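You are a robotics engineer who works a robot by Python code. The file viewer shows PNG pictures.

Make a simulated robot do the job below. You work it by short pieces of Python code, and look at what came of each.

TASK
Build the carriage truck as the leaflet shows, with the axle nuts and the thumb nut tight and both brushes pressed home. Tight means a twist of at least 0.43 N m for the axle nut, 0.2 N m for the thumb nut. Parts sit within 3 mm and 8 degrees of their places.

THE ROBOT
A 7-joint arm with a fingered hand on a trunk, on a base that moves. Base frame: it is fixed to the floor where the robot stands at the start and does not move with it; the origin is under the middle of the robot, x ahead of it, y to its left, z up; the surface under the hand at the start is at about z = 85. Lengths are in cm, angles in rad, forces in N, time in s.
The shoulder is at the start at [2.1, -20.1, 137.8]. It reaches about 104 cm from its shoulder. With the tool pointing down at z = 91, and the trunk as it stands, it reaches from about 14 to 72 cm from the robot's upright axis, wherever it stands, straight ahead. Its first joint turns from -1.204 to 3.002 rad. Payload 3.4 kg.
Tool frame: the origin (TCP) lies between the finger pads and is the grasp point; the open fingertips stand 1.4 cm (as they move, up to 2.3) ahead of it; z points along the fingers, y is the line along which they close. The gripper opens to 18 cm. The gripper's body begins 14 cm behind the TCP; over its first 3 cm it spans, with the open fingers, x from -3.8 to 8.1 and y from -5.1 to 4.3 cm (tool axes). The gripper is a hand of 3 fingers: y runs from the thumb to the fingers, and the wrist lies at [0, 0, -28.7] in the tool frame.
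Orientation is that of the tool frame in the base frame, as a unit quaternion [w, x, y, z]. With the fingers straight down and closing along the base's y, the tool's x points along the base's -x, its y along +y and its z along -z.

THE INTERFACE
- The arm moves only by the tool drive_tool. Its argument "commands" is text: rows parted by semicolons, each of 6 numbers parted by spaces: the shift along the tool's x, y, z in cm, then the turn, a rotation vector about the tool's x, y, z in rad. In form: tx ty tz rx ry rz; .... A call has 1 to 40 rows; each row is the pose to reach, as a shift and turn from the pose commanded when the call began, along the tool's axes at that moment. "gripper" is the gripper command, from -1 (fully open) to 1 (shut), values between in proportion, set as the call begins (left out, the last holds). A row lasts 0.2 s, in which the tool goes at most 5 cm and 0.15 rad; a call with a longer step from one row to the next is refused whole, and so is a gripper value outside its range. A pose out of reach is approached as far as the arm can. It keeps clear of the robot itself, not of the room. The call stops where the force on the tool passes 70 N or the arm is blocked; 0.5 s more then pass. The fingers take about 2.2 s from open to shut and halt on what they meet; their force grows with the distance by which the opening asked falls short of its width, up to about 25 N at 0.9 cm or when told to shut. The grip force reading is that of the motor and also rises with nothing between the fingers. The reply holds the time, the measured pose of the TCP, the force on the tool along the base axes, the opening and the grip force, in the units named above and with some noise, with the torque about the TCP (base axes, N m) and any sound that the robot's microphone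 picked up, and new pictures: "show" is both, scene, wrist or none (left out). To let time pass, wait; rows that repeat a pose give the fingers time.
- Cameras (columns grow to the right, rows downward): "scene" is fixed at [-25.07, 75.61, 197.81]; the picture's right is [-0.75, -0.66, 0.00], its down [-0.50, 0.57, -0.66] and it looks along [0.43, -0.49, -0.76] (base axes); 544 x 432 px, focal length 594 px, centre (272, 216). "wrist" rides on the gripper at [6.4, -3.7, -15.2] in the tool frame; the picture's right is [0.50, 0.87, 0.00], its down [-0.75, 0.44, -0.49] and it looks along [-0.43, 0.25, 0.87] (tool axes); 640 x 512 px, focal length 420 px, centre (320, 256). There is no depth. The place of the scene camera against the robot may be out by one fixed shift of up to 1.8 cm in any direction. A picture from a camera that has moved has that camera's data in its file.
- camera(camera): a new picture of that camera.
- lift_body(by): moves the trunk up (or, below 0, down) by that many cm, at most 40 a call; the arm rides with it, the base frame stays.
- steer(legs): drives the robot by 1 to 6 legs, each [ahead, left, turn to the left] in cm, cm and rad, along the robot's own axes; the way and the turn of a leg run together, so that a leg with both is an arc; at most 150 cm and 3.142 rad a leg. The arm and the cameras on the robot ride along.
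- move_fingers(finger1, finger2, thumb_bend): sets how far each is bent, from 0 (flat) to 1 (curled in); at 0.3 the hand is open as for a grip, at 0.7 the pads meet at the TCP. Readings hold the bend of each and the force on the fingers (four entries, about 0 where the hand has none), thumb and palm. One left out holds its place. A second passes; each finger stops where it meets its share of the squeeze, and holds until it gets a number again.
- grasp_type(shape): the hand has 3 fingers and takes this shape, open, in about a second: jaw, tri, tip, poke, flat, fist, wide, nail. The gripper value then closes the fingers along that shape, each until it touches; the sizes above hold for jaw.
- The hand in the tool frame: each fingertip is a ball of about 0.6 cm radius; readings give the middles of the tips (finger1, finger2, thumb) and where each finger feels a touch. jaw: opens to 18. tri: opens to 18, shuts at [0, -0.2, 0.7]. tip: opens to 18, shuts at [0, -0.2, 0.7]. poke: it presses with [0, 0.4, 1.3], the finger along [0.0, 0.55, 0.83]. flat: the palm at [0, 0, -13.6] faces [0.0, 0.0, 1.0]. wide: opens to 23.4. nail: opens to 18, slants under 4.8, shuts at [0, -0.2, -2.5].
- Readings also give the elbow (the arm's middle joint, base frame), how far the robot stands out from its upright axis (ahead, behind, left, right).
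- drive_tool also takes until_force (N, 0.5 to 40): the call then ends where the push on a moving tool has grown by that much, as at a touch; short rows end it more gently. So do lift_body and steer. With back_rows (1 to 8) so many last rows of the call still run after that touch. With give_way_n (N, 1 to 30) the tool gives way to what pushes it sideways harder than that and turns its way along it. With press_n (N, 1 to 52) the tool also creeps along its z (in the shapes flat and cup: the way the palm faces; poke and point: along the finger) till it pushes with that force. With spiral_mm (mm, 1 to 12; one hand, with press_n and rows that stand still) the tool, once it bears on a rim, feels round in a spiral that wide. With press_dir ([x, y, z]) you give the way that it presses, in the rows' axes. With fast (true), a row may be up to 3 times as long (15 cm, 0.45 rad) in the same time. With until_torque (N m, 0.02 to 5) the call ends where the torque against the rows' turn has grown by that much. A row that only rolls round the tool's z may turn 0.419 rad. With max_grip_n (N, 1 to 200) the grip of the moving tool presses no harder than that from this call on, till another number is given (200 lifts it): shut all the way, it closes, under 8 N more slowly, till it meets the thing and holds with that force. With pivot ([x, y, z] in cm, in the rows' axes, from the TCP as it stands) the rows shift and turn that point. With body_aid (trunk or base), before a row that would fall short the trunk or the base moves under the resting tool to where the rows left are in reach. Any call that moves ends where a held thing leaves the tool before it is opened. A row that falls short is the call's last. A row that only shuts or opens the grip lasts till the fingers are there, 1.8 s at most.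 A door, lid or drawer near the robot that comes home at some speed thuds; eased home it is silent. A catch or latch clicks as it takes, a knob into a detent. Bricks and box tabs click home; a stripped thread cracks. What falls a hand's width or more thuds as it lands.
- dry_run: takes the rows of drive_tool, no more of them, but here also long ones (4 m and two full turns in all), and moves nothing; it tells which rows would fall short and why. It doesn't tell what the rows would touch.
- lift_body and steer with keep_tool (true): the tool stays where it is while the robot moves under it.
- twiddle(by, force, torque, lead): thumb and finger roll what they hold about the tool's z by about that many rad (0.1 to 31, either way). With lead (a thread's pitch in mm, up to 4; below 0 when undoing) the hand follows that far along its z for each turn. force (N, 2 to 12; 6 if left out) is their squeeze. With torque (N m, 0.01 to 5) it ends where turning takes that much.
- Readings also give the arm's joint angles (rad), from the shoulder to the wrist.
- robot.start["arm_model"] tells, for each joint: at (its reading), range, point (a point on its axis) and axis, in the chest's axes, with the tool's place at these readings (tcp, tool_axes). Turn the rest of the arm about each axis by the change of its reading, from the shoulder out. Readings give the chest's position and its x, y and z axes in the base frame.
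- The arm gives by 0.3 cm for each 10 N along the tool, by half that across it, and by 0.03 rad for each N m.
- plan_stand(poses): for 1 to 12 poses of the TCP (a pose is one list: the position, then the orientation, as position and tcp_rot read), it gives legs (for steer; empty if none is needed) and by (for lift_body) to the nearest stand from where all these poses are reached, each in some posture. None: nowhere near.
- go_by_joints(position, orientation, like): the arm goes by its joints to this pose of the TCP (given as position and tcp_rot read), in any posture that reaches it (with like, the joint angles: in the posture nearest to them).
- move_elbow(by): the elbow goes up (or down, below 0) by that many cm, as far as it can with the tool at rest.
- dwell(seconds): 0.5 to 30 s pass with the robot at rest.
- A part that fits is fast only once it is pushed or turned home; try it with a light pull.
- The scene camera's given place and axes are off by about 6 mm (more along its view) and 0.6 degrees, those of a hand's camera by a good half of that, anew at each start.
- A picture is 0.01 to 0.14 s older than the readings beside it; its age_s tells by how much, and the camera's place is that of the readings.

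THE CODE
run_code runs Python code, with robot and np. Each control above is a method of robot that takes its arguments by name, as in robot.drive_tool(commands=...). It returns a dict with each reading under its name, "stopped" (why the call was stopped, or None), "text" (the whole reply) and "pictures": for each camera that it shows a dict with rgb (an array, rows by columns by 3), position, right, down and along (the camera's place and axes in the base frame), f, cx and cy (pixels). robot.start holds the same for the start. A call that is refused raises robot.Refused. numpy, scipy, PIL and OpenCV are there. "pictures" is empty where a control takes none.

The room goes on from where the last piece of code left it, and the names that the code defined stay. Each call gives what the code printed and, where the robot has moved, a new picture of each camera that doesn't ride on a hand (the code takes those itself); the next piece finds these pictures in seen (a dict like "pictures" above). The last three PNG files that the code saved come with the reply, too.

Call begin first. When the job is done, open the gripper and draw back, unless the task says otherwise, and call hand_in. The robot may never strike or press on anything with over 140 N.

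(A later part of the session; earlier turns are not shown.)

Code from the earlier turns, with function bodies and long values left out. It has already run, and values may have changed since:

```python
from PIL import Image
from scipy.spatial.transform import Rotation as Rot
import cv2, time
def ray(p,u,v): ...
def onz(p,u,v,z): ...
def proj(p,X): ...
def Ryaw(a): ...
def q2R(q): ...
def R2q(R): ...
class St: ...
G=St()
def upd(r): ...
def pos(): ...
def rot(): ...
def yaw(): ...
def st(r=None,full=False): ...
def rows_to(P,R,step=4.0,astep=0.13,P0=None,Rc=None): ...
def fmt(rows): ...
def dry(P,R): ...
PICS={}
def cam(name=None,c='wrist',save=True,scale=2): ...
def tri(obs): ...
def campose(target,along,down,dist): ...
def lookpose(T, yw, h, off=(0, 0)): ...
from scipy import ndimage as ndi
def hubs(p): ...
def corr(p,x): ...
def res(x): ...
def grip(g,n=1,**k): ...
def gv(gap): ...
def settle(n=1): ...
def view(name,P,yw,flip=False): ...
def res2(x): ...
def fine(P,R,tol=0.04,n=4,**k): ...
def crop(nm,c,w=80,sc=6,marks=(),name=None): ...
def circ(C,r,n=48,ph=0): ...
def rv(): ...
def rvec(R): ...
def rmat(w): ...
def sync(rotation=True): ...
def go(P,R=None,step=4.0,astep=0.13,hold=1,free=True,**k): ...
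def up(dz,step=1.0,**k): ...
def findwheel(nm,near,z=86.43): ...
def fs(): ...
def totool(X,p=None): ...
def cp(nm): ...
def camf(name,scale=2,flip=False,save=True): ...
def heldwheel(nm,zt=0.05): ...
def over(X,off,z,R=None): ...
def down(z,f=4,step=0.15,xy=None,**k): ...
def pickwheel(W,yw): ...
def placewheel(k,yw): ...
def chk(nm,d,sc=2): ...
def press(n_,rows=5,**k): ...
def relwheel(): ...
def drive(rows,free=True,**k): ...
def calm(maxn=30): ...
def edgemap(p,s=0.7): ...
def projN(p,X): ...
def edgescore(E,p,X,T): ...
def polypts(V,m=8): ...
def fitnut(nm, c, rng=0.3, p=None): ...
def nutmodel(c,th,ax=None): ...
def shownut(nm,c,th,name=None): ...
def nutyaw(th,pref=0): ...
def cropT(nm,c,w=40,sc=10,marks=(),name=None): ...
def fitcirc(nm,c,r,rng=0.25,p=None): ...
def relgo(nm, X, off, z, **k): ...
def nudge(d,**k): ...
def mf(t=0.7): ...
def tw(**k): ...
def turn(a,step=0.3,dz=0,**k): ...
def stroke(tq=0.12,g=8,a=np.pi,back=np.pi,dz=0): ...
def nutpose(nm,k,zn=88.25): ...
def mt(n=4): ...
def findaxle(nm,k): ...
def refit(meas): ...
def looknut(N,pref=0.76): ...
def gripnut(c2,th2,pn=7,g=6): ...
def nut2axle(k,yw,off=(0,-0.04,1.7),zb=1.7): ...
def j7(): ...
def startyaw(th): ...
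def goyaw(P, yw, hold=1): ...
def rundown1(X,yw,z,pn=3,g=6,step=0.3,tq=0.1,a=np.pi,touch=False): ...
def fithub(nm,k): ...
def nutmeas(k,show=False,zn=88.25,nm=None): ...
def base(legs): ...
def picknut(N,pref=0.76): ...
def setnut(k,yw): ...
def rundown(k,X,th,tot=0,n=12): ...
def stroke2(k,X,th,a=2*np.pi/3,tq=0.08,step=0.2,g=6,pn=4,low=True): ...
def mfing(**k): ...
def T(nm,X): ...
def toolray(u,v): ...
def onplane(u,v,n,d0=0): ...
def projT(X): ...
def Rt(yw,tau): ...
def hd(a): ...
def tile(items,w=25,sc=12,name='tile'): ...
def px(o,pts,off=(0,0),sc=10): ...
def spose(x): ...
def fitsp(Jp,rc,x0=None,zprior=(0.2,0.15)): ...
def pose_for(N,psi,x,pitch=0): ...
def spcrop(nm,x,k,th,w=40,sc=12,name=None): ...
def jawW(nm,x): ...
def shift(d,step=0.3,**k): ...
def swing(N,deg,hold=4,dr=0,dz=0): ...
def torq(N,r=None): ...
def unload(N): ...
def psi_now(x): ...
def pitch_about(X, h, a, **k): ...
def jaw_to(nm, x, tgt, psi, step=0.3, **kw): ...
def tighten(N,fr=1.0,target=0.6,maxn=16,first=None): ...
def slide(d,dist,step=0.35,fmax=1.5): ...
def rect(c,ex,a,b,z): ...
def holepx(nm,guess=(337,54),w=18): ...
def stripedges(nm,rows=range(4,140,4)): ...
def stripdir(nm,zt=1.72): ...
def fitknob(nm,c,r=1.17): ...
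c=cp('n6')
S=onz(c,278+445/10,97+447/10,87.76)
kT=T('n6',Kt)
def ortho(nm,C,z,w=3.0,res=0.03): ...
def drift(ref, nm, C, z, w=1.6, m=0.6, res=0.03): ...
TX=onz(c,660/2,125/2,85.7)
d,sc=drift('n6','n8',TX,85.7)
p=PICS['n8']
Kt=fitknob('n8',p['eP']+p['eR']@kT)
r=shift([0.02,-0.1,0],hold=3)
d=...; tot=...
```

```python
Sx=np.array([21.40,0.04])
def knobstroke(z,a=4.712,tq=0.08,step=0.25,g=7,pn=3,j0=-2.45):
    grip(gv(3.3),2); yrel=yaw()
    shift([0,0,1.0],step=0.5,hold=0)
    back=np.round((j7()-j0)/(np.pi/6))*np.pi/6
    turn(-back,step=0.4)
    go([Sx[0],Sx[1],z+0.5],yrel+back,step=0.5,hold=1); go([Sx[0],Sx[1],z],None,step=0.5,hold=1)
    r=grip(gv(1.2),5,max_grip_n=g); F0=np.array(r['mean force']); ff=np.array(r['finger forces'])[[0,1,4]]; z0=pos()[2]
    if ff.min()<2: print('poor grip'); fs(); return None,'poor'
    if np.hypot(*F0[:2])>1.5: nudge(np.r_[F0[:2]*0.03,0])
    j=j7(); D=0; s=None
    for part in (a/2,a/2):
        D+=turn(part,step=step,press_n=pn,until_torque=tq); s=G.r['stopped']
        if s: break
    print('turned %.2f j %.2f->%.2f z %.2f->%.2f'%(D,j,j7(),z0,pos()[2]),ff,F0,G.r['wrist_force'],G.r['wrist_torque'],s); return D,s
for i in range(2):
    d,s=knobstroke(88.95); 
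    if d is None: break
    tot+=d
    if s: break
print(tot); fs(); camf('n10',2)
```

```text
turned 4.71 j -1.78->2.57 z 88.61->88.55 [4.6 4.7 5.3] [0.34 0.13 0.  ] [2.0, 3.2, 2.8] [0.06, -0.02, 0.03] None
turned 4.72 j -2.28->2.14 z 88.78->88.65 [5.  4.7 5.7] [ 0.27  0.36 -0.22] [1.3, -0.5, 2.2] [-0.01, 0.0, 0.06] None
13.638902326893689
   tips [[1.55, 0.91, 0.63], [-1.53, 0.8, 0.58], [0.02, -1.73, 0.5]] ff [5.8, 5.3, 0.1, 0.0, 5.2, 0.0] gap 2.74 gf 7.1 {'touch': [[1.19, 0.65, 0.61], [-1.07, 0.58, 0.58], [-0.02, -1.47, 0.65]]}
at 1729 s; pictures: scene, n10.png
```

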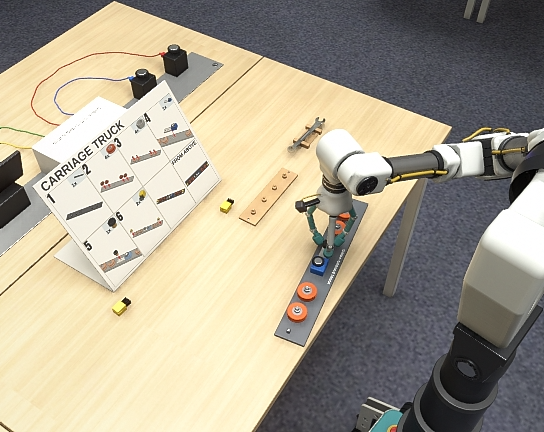

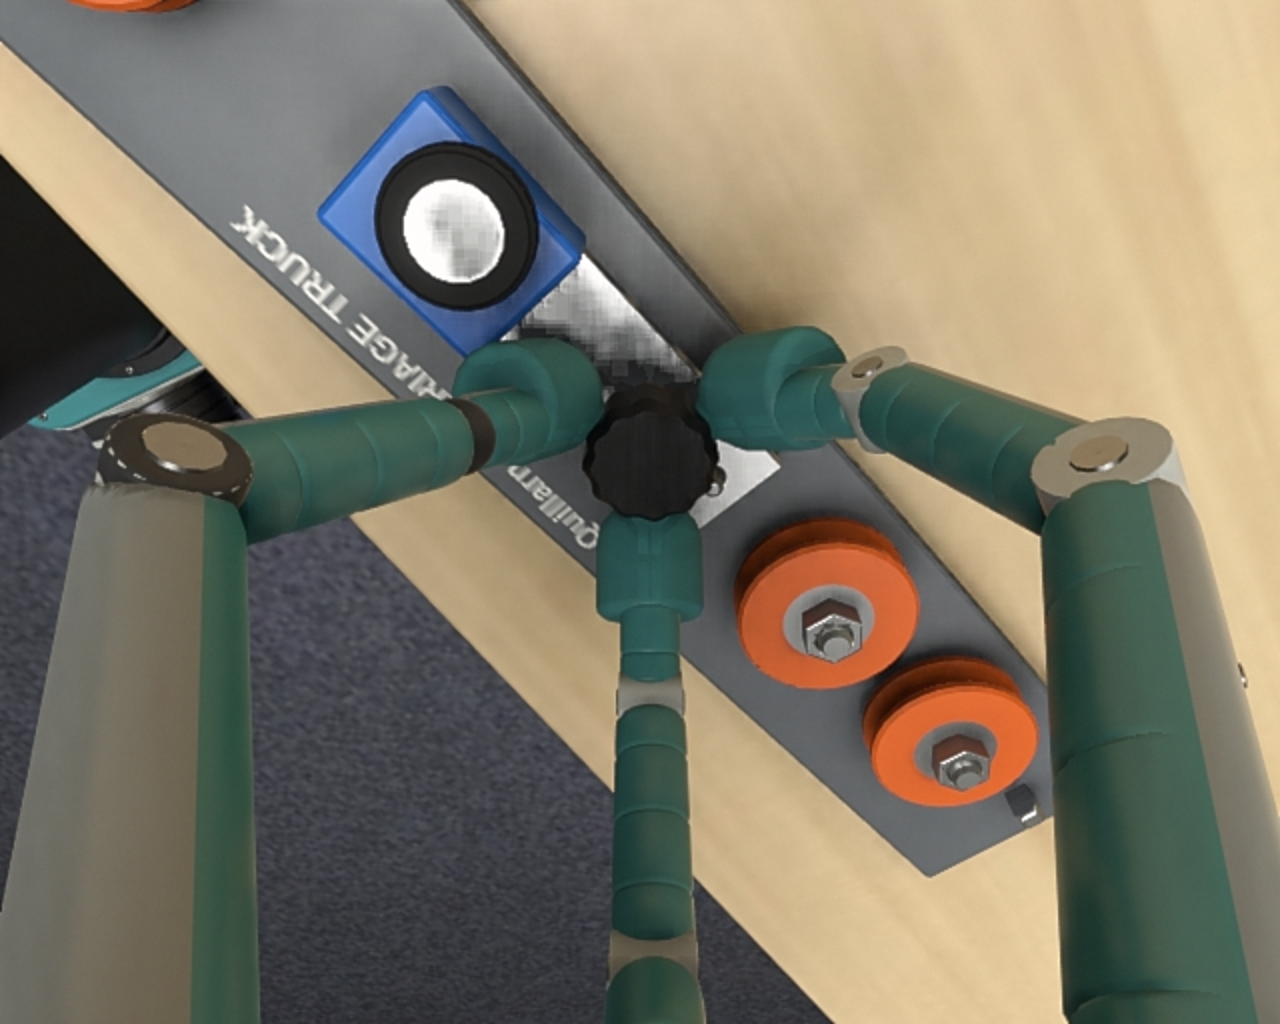

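```python
def knobz(nm):
    # knob top height, from its place in the picture with the stud's xy known
    p=PICS[nm]; Kt=fitknob(nm,np.r_[Sx,p['eP'][2]-0.2]); c=cp(nm); o=c['position']; d=Kt-o; t=((Sx-o[:2])@d[:2])/(d[:2]@d[:2]); return round((o+t*d)[2],2)
print([knobz(n) for n in('n8','n9','n10')])
for i in range(4):
    d,s=knobstroke(88.95,step=0.2,tq=0.075)
    if d is None: break
    tot+=d; camf('n11',save=False); print('  total %.1f'%tot,knobz('n11'))
    if s: break
fs(); camf('n11',2)
```

```text
[np.float64(89.21), np.float64(89.43), np.float64(88.91)]
turned 4.72 j -2.29->2.10 z 88.91->88.70 [6.1 6.6 6.8] [0.1  0.59 0.08] [0.3, 1.5, 2.3] [-0.02, 0.02, 0.03] None
  total 18.4 89.07
turned 4.71 j -2.29->2.08 z 88.86->88.62 [5.1 5.8 5.5] [-0.04  0.33 -0.01] [-1.1, 1.6, 3.4] [-0.01, -0.02, 0.03] None
  total 23.1 89.03
turned 3.30 j -2.31->0.81 z 88.94->88.87 [5.2 4.3 3.8] [ 0.14 -0.42  0.09] [-1.4, 1.5, 2.0] [-0.01, 0.03, 0.08] stopped in row 6: the torque grew by the amount asked; the commanded pose is now the measured one
  total 26.4 88.94
   tips [[1.43, 0.71, 0.75], [-1.66, 0.97, 0.69], [-0.02, -1.71, 0.55]] ff [6.1, 7.7, 0.1, 0.0, 7.0, 0.0] gap 2.4 gf 6.5 {'touch': [[0.95, 0.61, 0.72], [-1.32, 0.66, 0.7], [-0.08, -1.27, 0.58]]}
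at 1770 s; pictures: scene, n11.png
```

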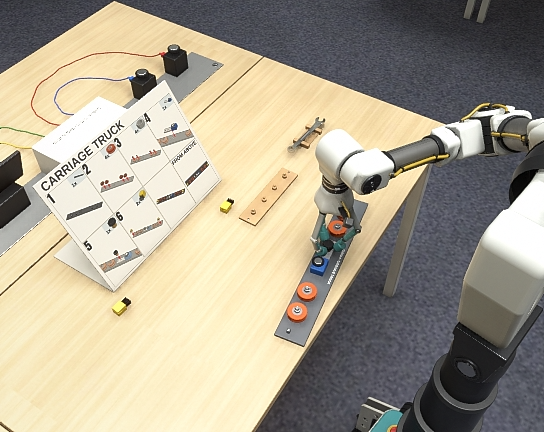

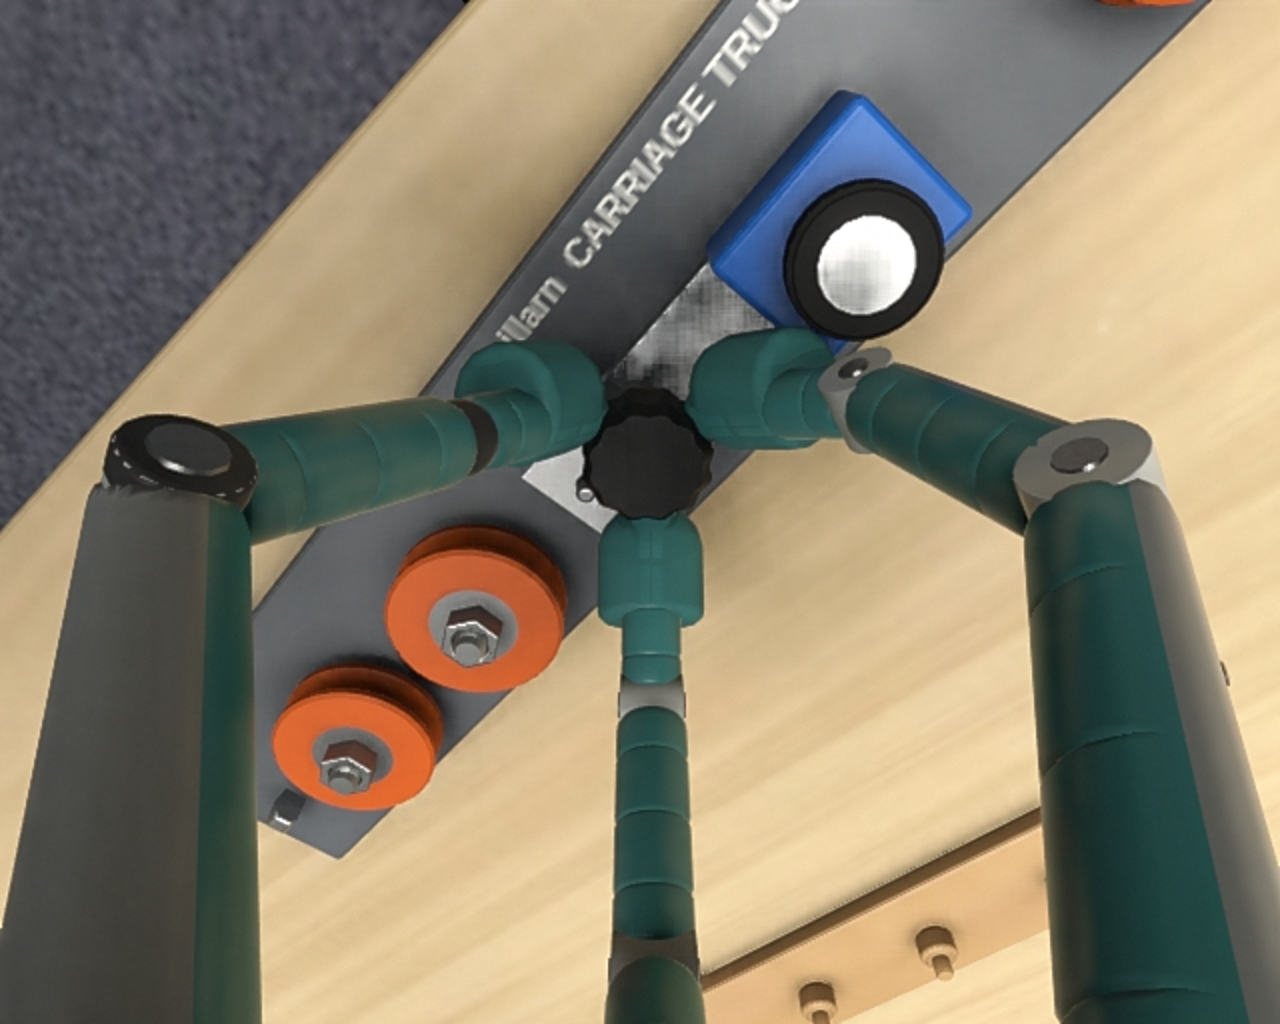

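```python
print(mt(4))
grip(1.0,5,max_grip_n=25); settle(); fs(); print(mt(3))
camf('n12',save=False); ims=[PICS['n12']['rgb'][170:290,265:385]]
for i in range(9):
    turn(0.08,step=0.04); F,Tq=mt(4); print(i,round(yaw(),3),np.round(F,1),Tq,G.r['finger forces'],G.r['fingertips'])
    camf('n13',save=False); ims.append(PICS['n13']['rgb'][170:290,265:385])
    if np.hypot(*F[:2])>2.5: nudge(np.r_[F[:2]*0.02,0])
    if Tq[2]>0.28: break
while len(ims)<10: ims.append(ims[-1]*0)
Image.fromarray(np.vstack([np.hstack(ims[:5]),np.hstack(ims[5:])])).resize((1800,720),Image.BICUBIC).save('cmp.png')
```

```text
(array([-2.19,  1.88,  1.38]), array([ 0.03, -0.01,  0.08]))
   tips [[1.42, 0.82, 0.69], [-1.68, 0.61, 0.72], [0.0, -1.44, 0.47]] ff [24.4, 25.2, 0.0, 0.1, 21.5, 0.0] gap 2.47 gf 25.5 {'mean force': [-6.32, 0.11, 0.17], 'touch': [[1.08, 0.73, 0.66], [-1.47, 0.53, 0.71], [-0.16, -1.04, 0.51]]}
(array([-6.22, -0.43,  0.53]), array([ 0.05, -0.02, -0.08]))
0 -1.159 [-5.6 -1.2  1.5] [ 0.04 -0.01 -0.04] [27.4, 26.1, 0.0, 0.0, 16.1, 0.0] [[1.57, 0.65, 0.67], [-1.58, 0.92, 0.57], [0.0, -1.44, 0.47]]
1 -1.238 [-4.9 -0.3  1.5] [0.06 0.   0.06] [29.0, 26.0, 0.0, 0.1, 13.3, 0.0] [[1.57, 0.65, 0.67], [-1.52, 1.02, 0.62], [-0.06, -1.41, 0.61]]
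2 -1.315 [-4.2 -0.7  1.5] [0.02 0.   0.12] [29.1, 26.7, 0.0, 0.0, 14.5, 0.0] [[1.57, 0.64, 0.69], [-1.51, 1.03, 0.69], [0.01, -1.27, 0.61]]
3 -1.397 [-2.8 -0.8  0.6] [ 0.04 -0.    0.17] [27.7, 27.6, 0.0, 0.0, 15.3, 0.1] [[1.48, 0.7, 0.7], [-1.63, 0.91, 0.62], [0.02, -1.31, 0.59]]
4 -1.473 [-2.3  1.7  0.3] [ 0.02 -0.01  0.2 ] [29.1, 27.2, 0.0, 0.1, 14.4, 0.0] [[1.49, 0.56, 0.66], [-1.46, 1.03, 0.59], [0.02, -1.31, 0.59]]
5 -1.548 [ 0.5  2.7 -0. ] [ 0.02 -0.01  0.18] [29.6, 27.9, 0.0, 0.1, 13.6, 0.1] [[1.52, 0.65, 0.71], [-1.57, 1.01, 0.63], [0.09, -1.3, 0.51]]
6 -1.63 [-0.2  1.8 -0. ] [ 0.01 -0.01  0.22] [28.4, 28.3, 0.0, 0.0, 13.9, 0.1] [[1.56, 0.57, 0.7], [-1.68, 0.9, 0.56], [-0.02, -1.3, 0.56]]
7 -1.711 [1.2 2.5 0. ] [ 0.04 -0.01  0.23] [28.9, 27.6, 0.0, 0.1, 13.6, 0.1] [[1.56, 0.57, 0.7], [-1.68, 0.9, 0.56], [-0.02, -1.3, 0.56]]
8 -1.792 [-0.5  1.2  0.1] [ 0.05 -0.01  0.25] [28.5, 28.1, 0.0, 0.0, 14.5, 0.0] [[1.56, 0.57, 0.7], [-1.65, 1.01, 0.56], [-0.02, -1.3, 0.56]]
at 1806 s; pictures: scene, cmp.png
```

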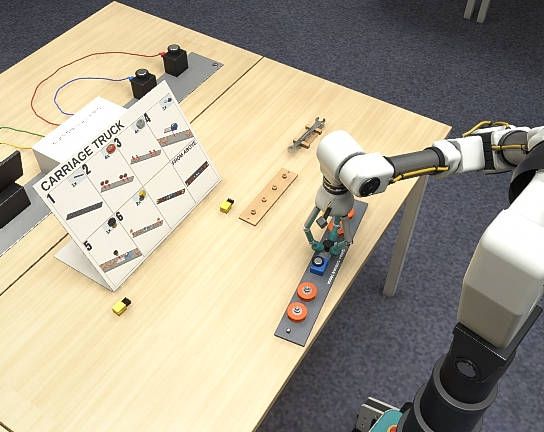

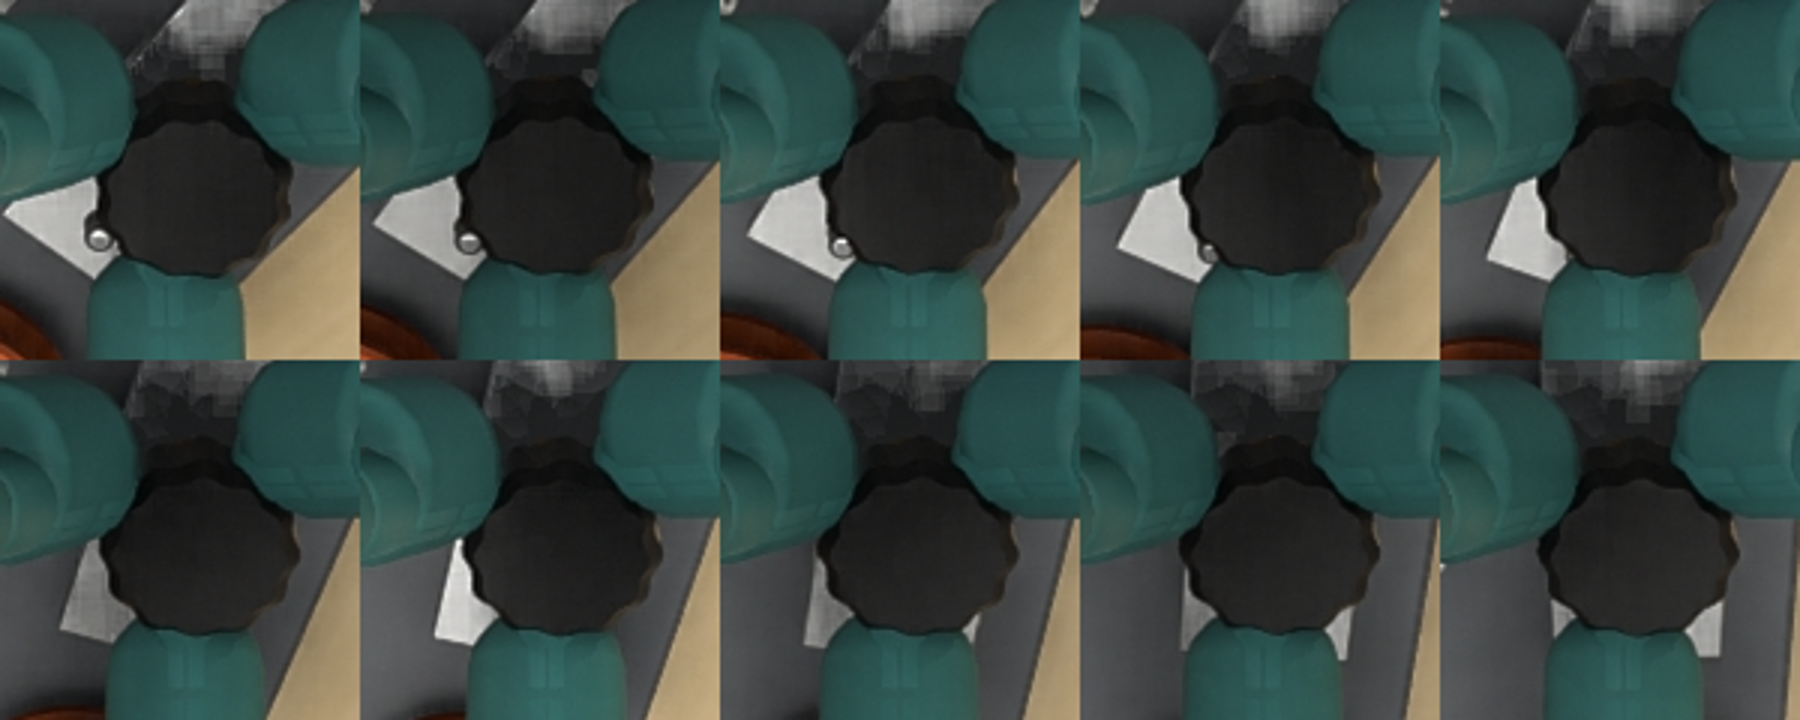

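```python
ims=[PICS['n13']['rgb'][170:290,265:385]]
for i in range(4):
    turn(0.08,step=0.04); F,Tq=mt(6); print(i,round(yaw(),3),np.round(F,1),Tq,G.r['finger forces'])
    camf('n13',save=False); ims.append(PICS['n13']['rgb'][170:290,265:385])
    if np.hypot(*F[:2])>2.5: nudge(np.r_[F[:2]*0.02,0])
    if Tq[2]>0.30: break
Image.fromarray(np.hstack(ims)).resize((360*len(ims),360),Image.BICUBIC).save('cmp.png')
```

```text
0 -1.865 [0.9 2.5 0.1] [ 0.04 -0.01  0.26] [29.4, 27.7, 0.0, 0.0, 13.8, 0.0]
1 -1.952 [ 1.8  3.6 -0.1] [ 0.06 -0.02  0.29] [30.1, 27.8, 0.0, 0.1, 14.9, 0.0]
2 -2.029 [ 1.   0.3 -0.2] [0.06 0.   0.28] [28.7, 29.2, 0.0, 0.0, 14.9, 0.0]
3 -2.113 [ 0.1  0.9 -0.1] [ 0.03 -0.    0.33] [28.0, 28.4, 0.0, 0.1, 16.2, 0.0]
at 1824 s; pictures: scene, cmp.png
```

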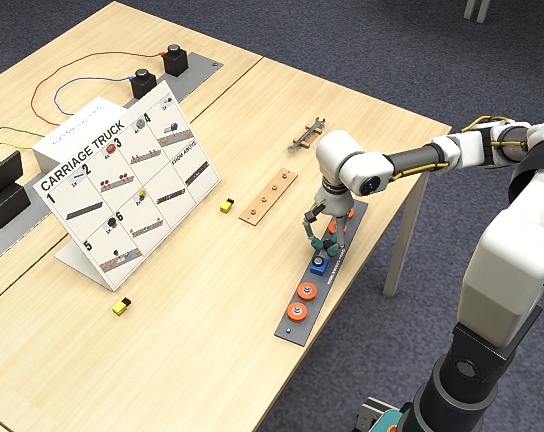

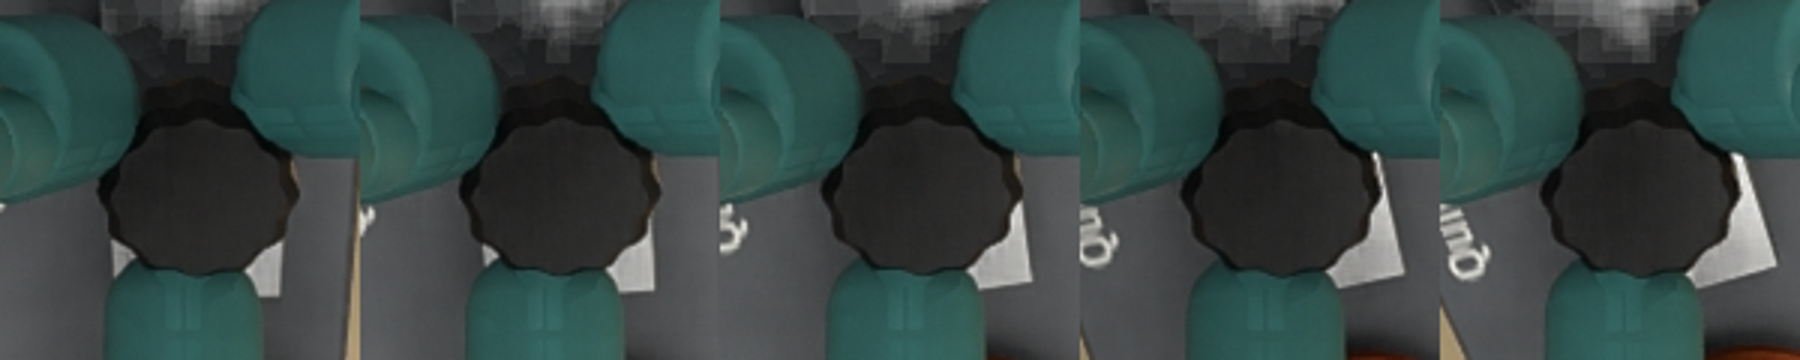

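```python
turn(-0.05,step=0.05); print(mt(2))
grip(gv(3.4),4,max_grip_n=8); fs()
sync(); up(3.5,step=0.6); grip(gv(7),2)
go([Sx[0]+6,Sx[1]+2,94],yaw(),step=2)
goyaw([Sx[0]+9.5,Sx[1]+3,94],np.radians(197.6-360))
view('n14',[Sx[0]+11,Sx[1]+3.6,90.0],np.radians(197.6-360))
crop('n14',np.r_[Sx,87.2],w=55,sc=9,marks=[circ(np.r_[Sx,88.6],1.2),circ(np.r_[Sx,86.15],0.78)])
```

```text
(array([0.98, 2.45, 0.2 ]), array([ 0.05, -0.01,  0.24]))
   tips [[2.08, 1.2, 0.69], [-2.01, 1.25, 0.72], [0.05, -2.29, 0.7]] ff [0.0, 0.0, 0.0, 0.1, 0.1, 0.1] gap 3.42 gf 0.0 {'mean force': [0.21, 0.51, -0.6]}
t 1835.7 p [32.39, 3.42, 89.97] yaw -2.834 z [-0.002, -0.0, -1.0] F [0.6, 0.2, -0.1] T [0.03, 0.05, -0.01] gap 6.97 gf 0.1 stop None
  j [0.88, 0.508, -1.19, 1.834, 0.991, -1.717, 2.416]
crop n14 origin 169 308 scale 9
at 1836 s; pictures: scene, n14.png, n14_c.png
```

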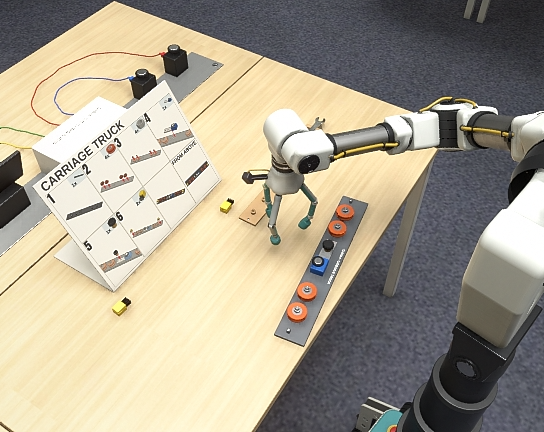

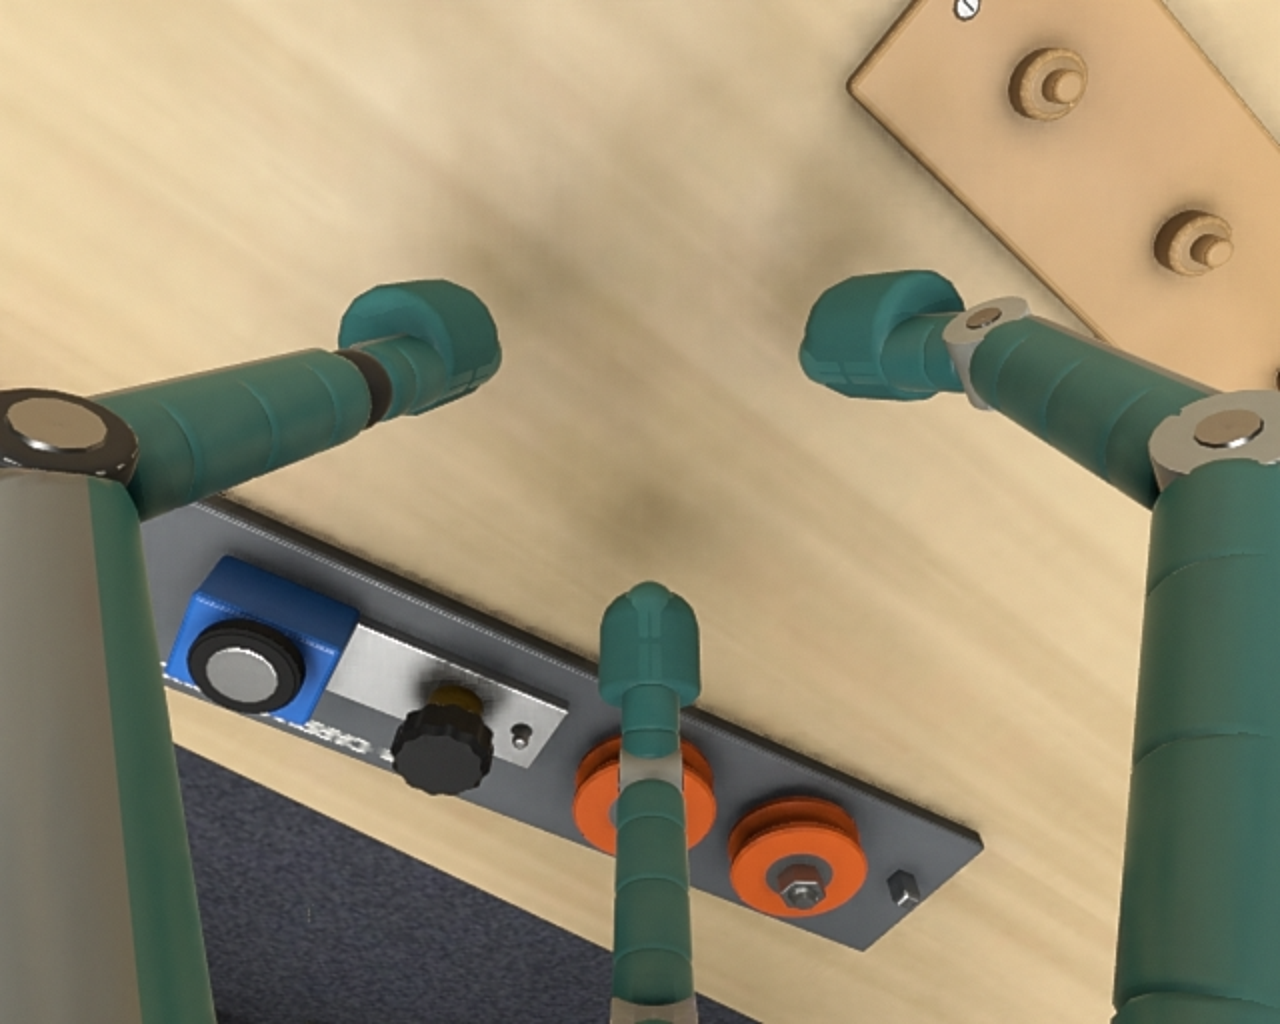

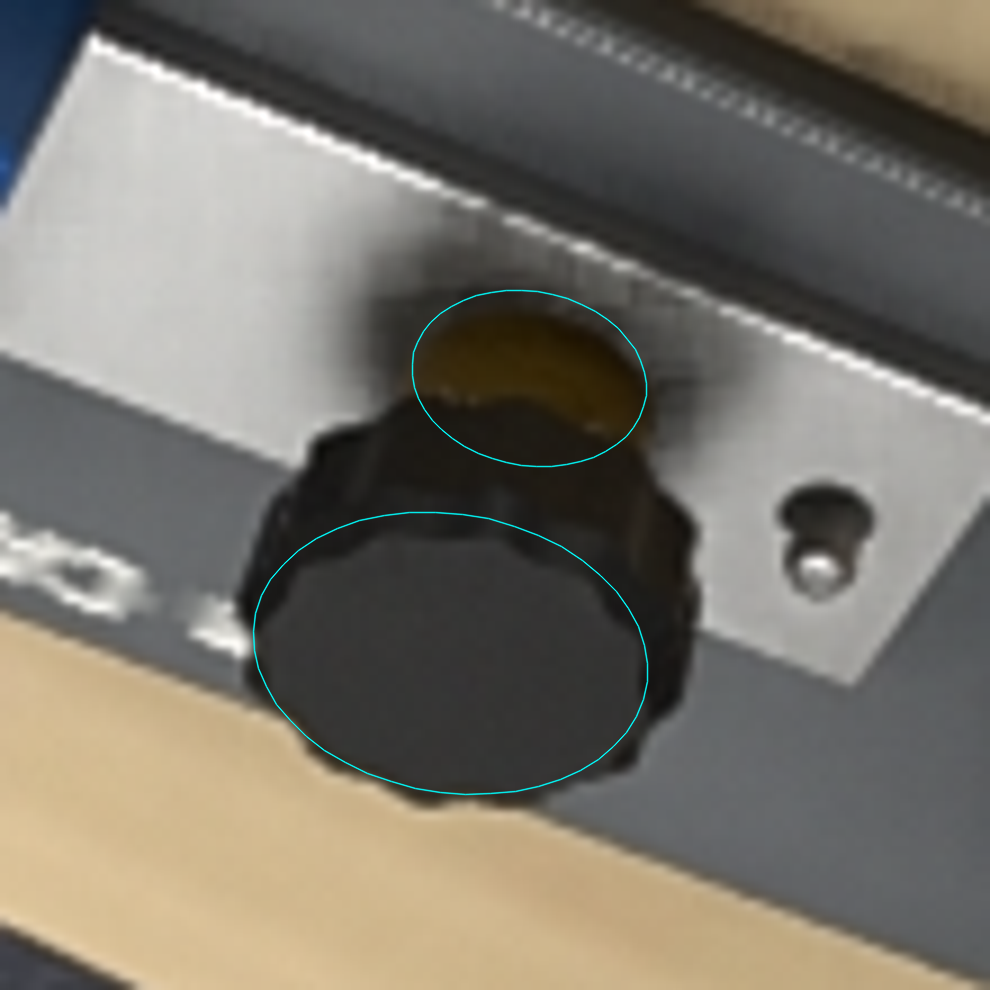

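```python
up(7,step=2)
goyaw([36,8,98],np.radians(-40))
grip(gv(12),3)
Rv=Ryaw(np.radians(-20)); Rv=Rot.from_rotvec(-0.35*hd(np.radians(100))).as_matrix()@Rv
go([47,13,99],Rv,step=2,hold=2); settle(); st()
camf('l1',2,flip=True)
```

```text
t 1844.9 p [47.12, 13.15, 99.04] yaw -0.371 z [0.34, 0.061, -0.938] F [-0.3, -0.4, 1.0] T [0.04, -0.02, 0.0] gap 11.99 gf 0.0 stop None
at 1845 s; pictures: scene, l1.png
```

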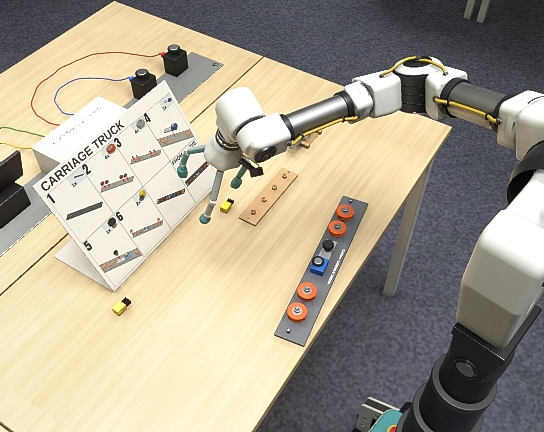

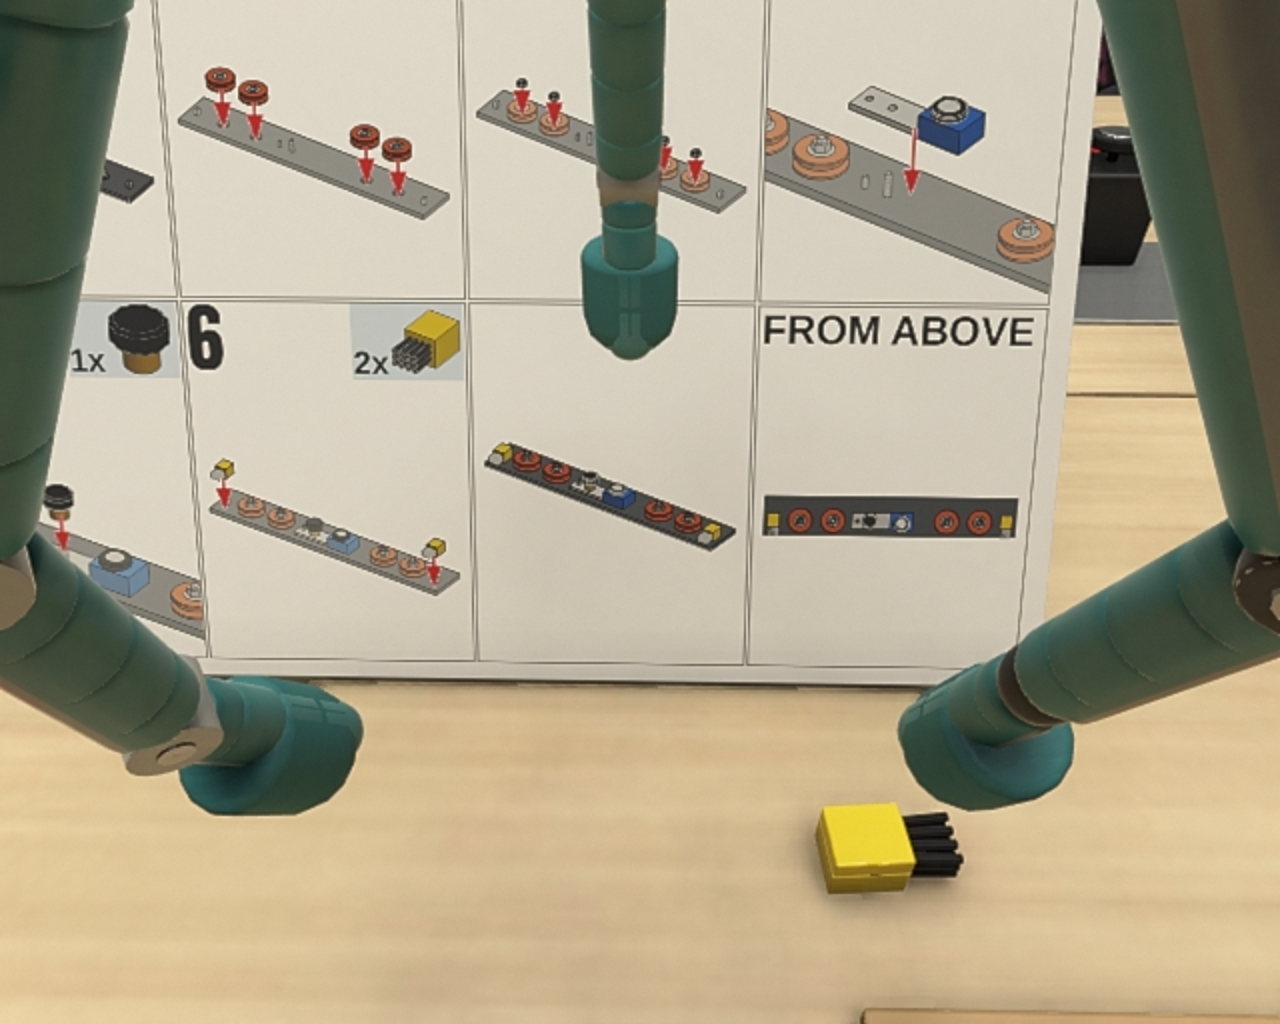

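```python
X=onz(cp('l1'),640-862/2,512-833/2,86.9); print(X)
go([46,8,96],np.radians(-20),step=2)
grip(gv(7),3)
view('c1',[X[0]+1.0,X[1]+0.5,91.5],np.radians(-20))
view('c2',[X[0]-6.5,X[1]+3.5,92.0],np.radians(-50))
tile([('c1',proj(cp('c1'),X)),('c2',proj(cp('c2'),X))],w=50,sc=7)
```

```text
[49.18  6.42 86.9 ]
t 1849.3 p [49.97, 6.9, 91.59] yaw -0.350 z [0.002, -0.002, -1.0] F [-0.1, 0.2, -0.8] T [0.01, -0.01, -0.01] gap 7.02 gf 0.0 stop None
  j [1.265, 0.161, -1.47, 0.986, 1.283, -1.449, -0.405]
t 1851.2 p [42.66, 9.79, 91.95] yaw -0.869 z [-0.001, 0.003, -1.0] F [0.0, 0.6, -0.8] T [-0.01, -0.01, -0.01] gap 7.02 gf 0.1 stop None
  j [1.194, 0.284, -1.431, 1.386, 1.206, -1.529, 0.37]
c1 268 122 7
c2 257 253 7
at 1851 s; pictures: scene, c1.png, c2.png, tile.png
```

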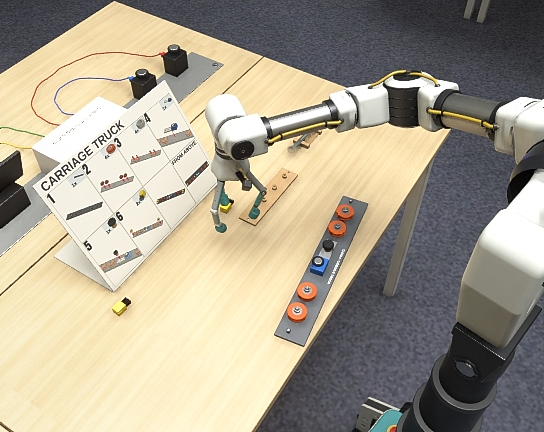

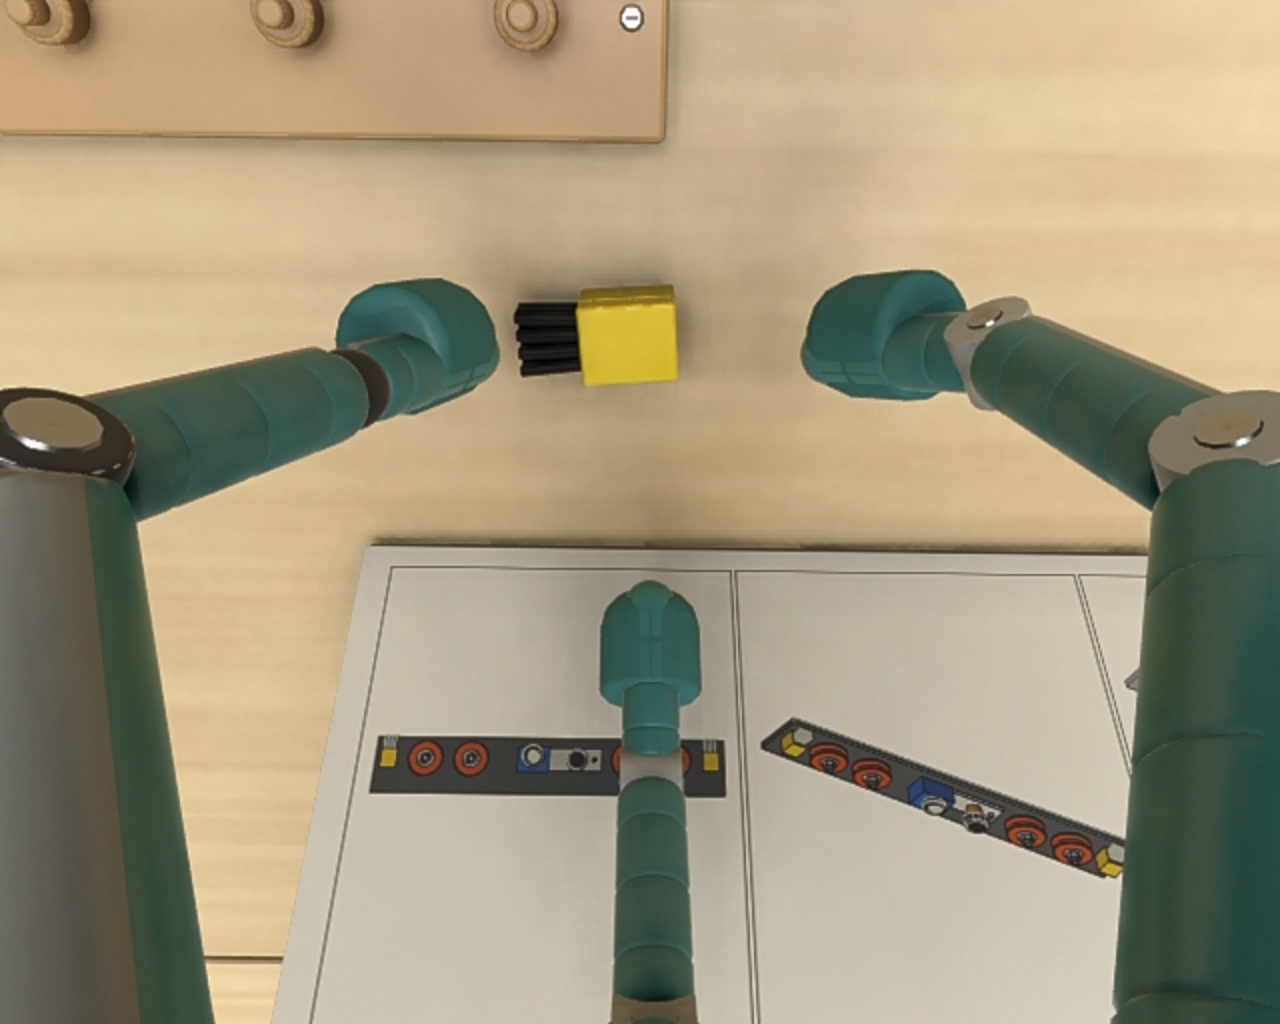

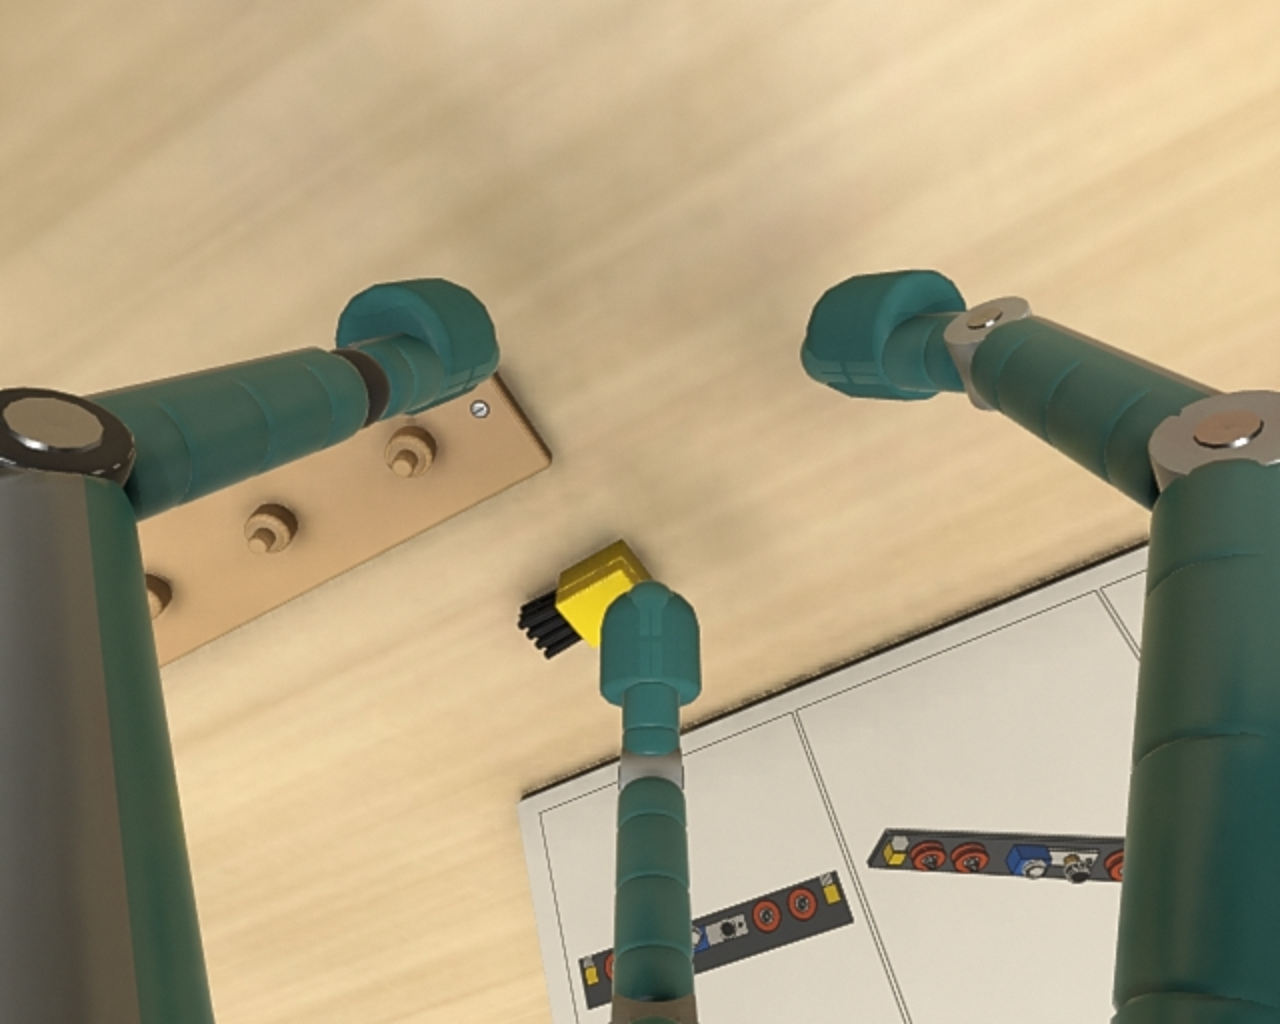

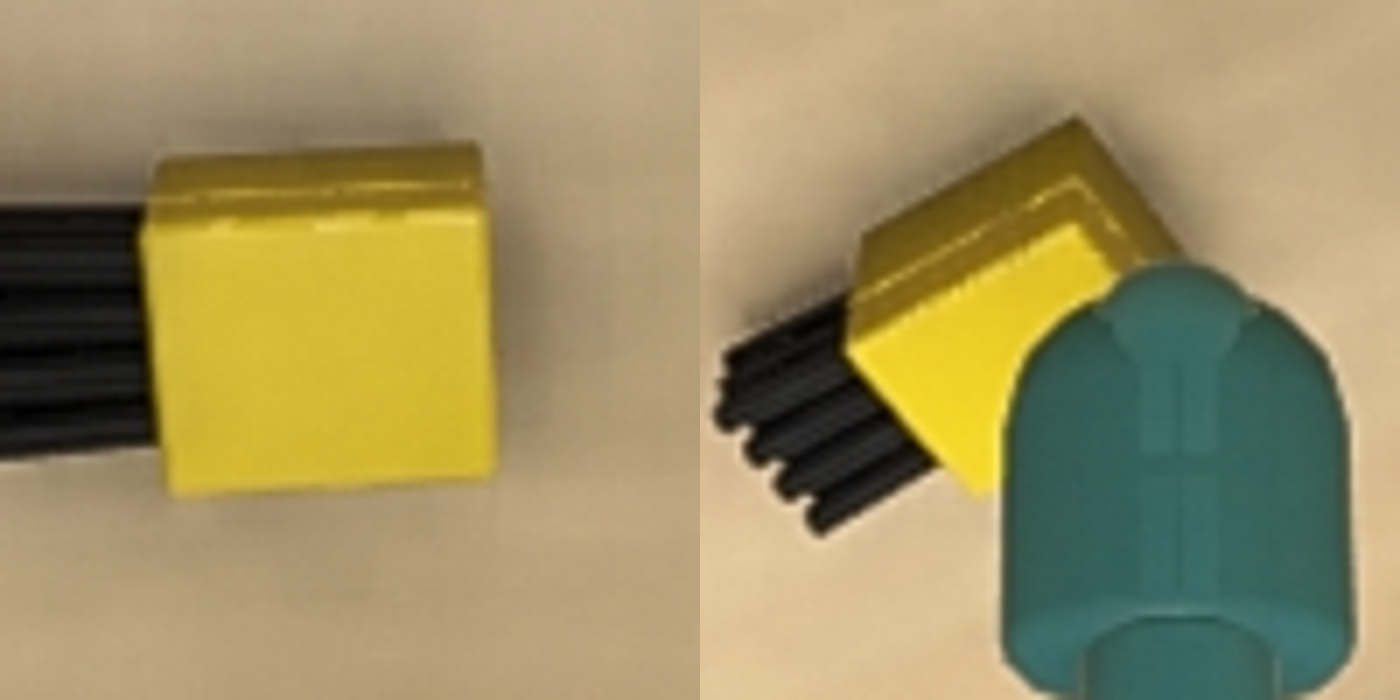

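```python
import inspect
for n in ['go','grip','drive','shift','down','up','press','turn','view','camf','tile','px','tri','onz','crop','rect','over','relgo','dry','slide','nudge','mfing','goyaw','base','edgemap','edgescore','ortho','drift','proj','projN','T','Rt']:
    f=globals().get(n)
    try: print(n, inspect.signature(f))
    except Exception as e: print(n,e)
print(st())
print(list(PICS.keys())[-12:])
c1=px((268,122),[(141,232),(487,212),(497,472),(170,497)],0,7)
print(c1)
```

```text
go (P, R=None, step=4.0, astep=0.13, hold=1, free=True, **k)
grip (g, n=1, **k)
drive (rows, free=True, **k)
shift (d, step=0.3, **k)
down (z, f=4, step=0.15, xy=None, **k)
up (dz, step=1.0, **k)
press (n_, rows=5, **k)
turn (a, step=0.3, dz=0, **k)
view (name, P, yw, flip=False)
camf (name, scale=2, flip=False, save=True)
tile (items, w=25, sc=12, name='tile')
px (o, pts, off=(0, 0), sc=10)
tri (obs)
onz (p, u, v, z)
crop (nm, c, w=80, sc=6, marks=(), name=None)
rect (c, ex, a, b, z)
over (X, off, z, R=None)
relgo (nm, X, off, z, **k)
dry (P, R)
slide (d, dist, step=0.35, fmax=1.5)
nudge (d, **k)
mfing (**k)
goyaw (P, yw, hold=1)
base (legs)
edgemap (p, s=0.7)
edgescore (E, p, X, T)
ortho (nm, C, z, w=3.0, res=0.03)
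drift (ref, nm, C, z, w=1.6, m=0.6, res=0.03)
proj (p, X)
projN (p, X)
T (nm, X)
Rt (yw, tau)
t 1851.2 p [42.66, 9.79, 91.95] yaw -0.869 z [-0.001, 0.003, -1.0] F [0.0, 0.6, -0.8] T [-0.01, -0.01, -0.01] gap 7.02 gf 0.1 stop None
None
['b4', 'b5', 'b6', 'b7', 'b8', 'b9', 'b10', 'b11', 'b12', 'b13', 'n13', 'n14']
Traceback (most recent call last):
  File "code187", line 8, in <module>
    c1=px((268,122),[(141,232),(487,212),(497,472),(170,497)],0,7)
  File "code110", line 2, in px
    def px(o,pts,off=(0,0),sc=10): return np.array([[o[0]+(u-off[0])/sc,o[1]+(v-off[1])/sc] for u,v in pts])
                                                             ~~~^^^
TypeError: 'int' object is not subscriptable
at 1851 s; pictures: none, as the robot has not moved
```

```python
c1=px((268,122),[(141,232),(487,212),(497,472),(170,497)],(0,0),7)
print(c1)
for z in (86.7,86.9,87.1):
    Q=np.array([onz(cp('c1'),u,v,z) for u,v in c1]); print(z,Q.round(2).tolist(), Q.mean(0).round(2), [round(float(np.linalg.norm(Q[i]-Q[(i+1)%4])),2) for i in range(4)])
c2=px((257,253),[(846,350),(1080,222),(980,497),(862,232),(1077,116)],(700,0),7)
for z in (85.07,86.7,86.9,87.1):
    print(z,np.array([onz(cp('c2'),u,v,z) for u,v in c2]).round(2).tolist())
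crop('c1',(49.18,6.42,86.5),w=60,sc=7,name='cc1')
crop('c2',(49.18,6.42,86.5),w=60,sc=7,name='cc2')
```

```text
[[288.14 155.14]
 [337.57 152.29]
 [339.   189.43]
 [292.29 193.  ]]
86.7 [[48.64, 4.85, 86.7], [48.09, 7.19, 86.7], [49.94, 7.62, 86.7], [50.54, 5.32, 86.7]] [49.3   6.24 86.7 ] [2.4, 1.9, 2.38, 1.95]
86.9 [[48.58, 4.86, 86.9], [48.04, 7.17, 86.9], [49.87, 7.6, 86.9], [50.46, 5.32, 86.9]] [49.24  6.24 86.9 ] [2.38, 1.88, 2.35, 1.93]
87.1 [[48.52, 4.86, 87.1], [47.98, 7.15, 87.1], [49.79, 7.58, 87.1], [50.38, 5.32, 87.1]] [49.17  6.23 87.1 ] [2.35, 1.86, 2.33, 1.91]
85.07 [[49.71, 4.1, 85.07], [49.12, 6.63, 85.07], [51.74, 4.63, 85.07], [48.55, 4.74, 85.07], [48.07, 7.0, 85.07]]
86.7 [[48.67, 4.69, 86.7], [48.12, 7.04, 86.7], [50.54, 5.18, 86.7], [47.59, 5.29, 86.7], [47.14, 7.38, 86.7]]
86.9 [[48.54, 4.76, 86.9], [48.0, 7.09, 86.9], [50.4, 5.25, 86.9], [47.47, 5.35, 86.9], [47.03, 7.43, 86.9]]
87.1 [[48.41, 4.84, 87.1], [47.88, 7.14, 87.1], [50.25, 5.32, 87.1], [47.36, 5.42, 87.1], [46.92, 7.47, 87.1]]
crop c1 origin 258 110 scale 7
crop c2 origin 248 240 scale 7
at 1851 s; pictures: cc1.png, cc2.png
```

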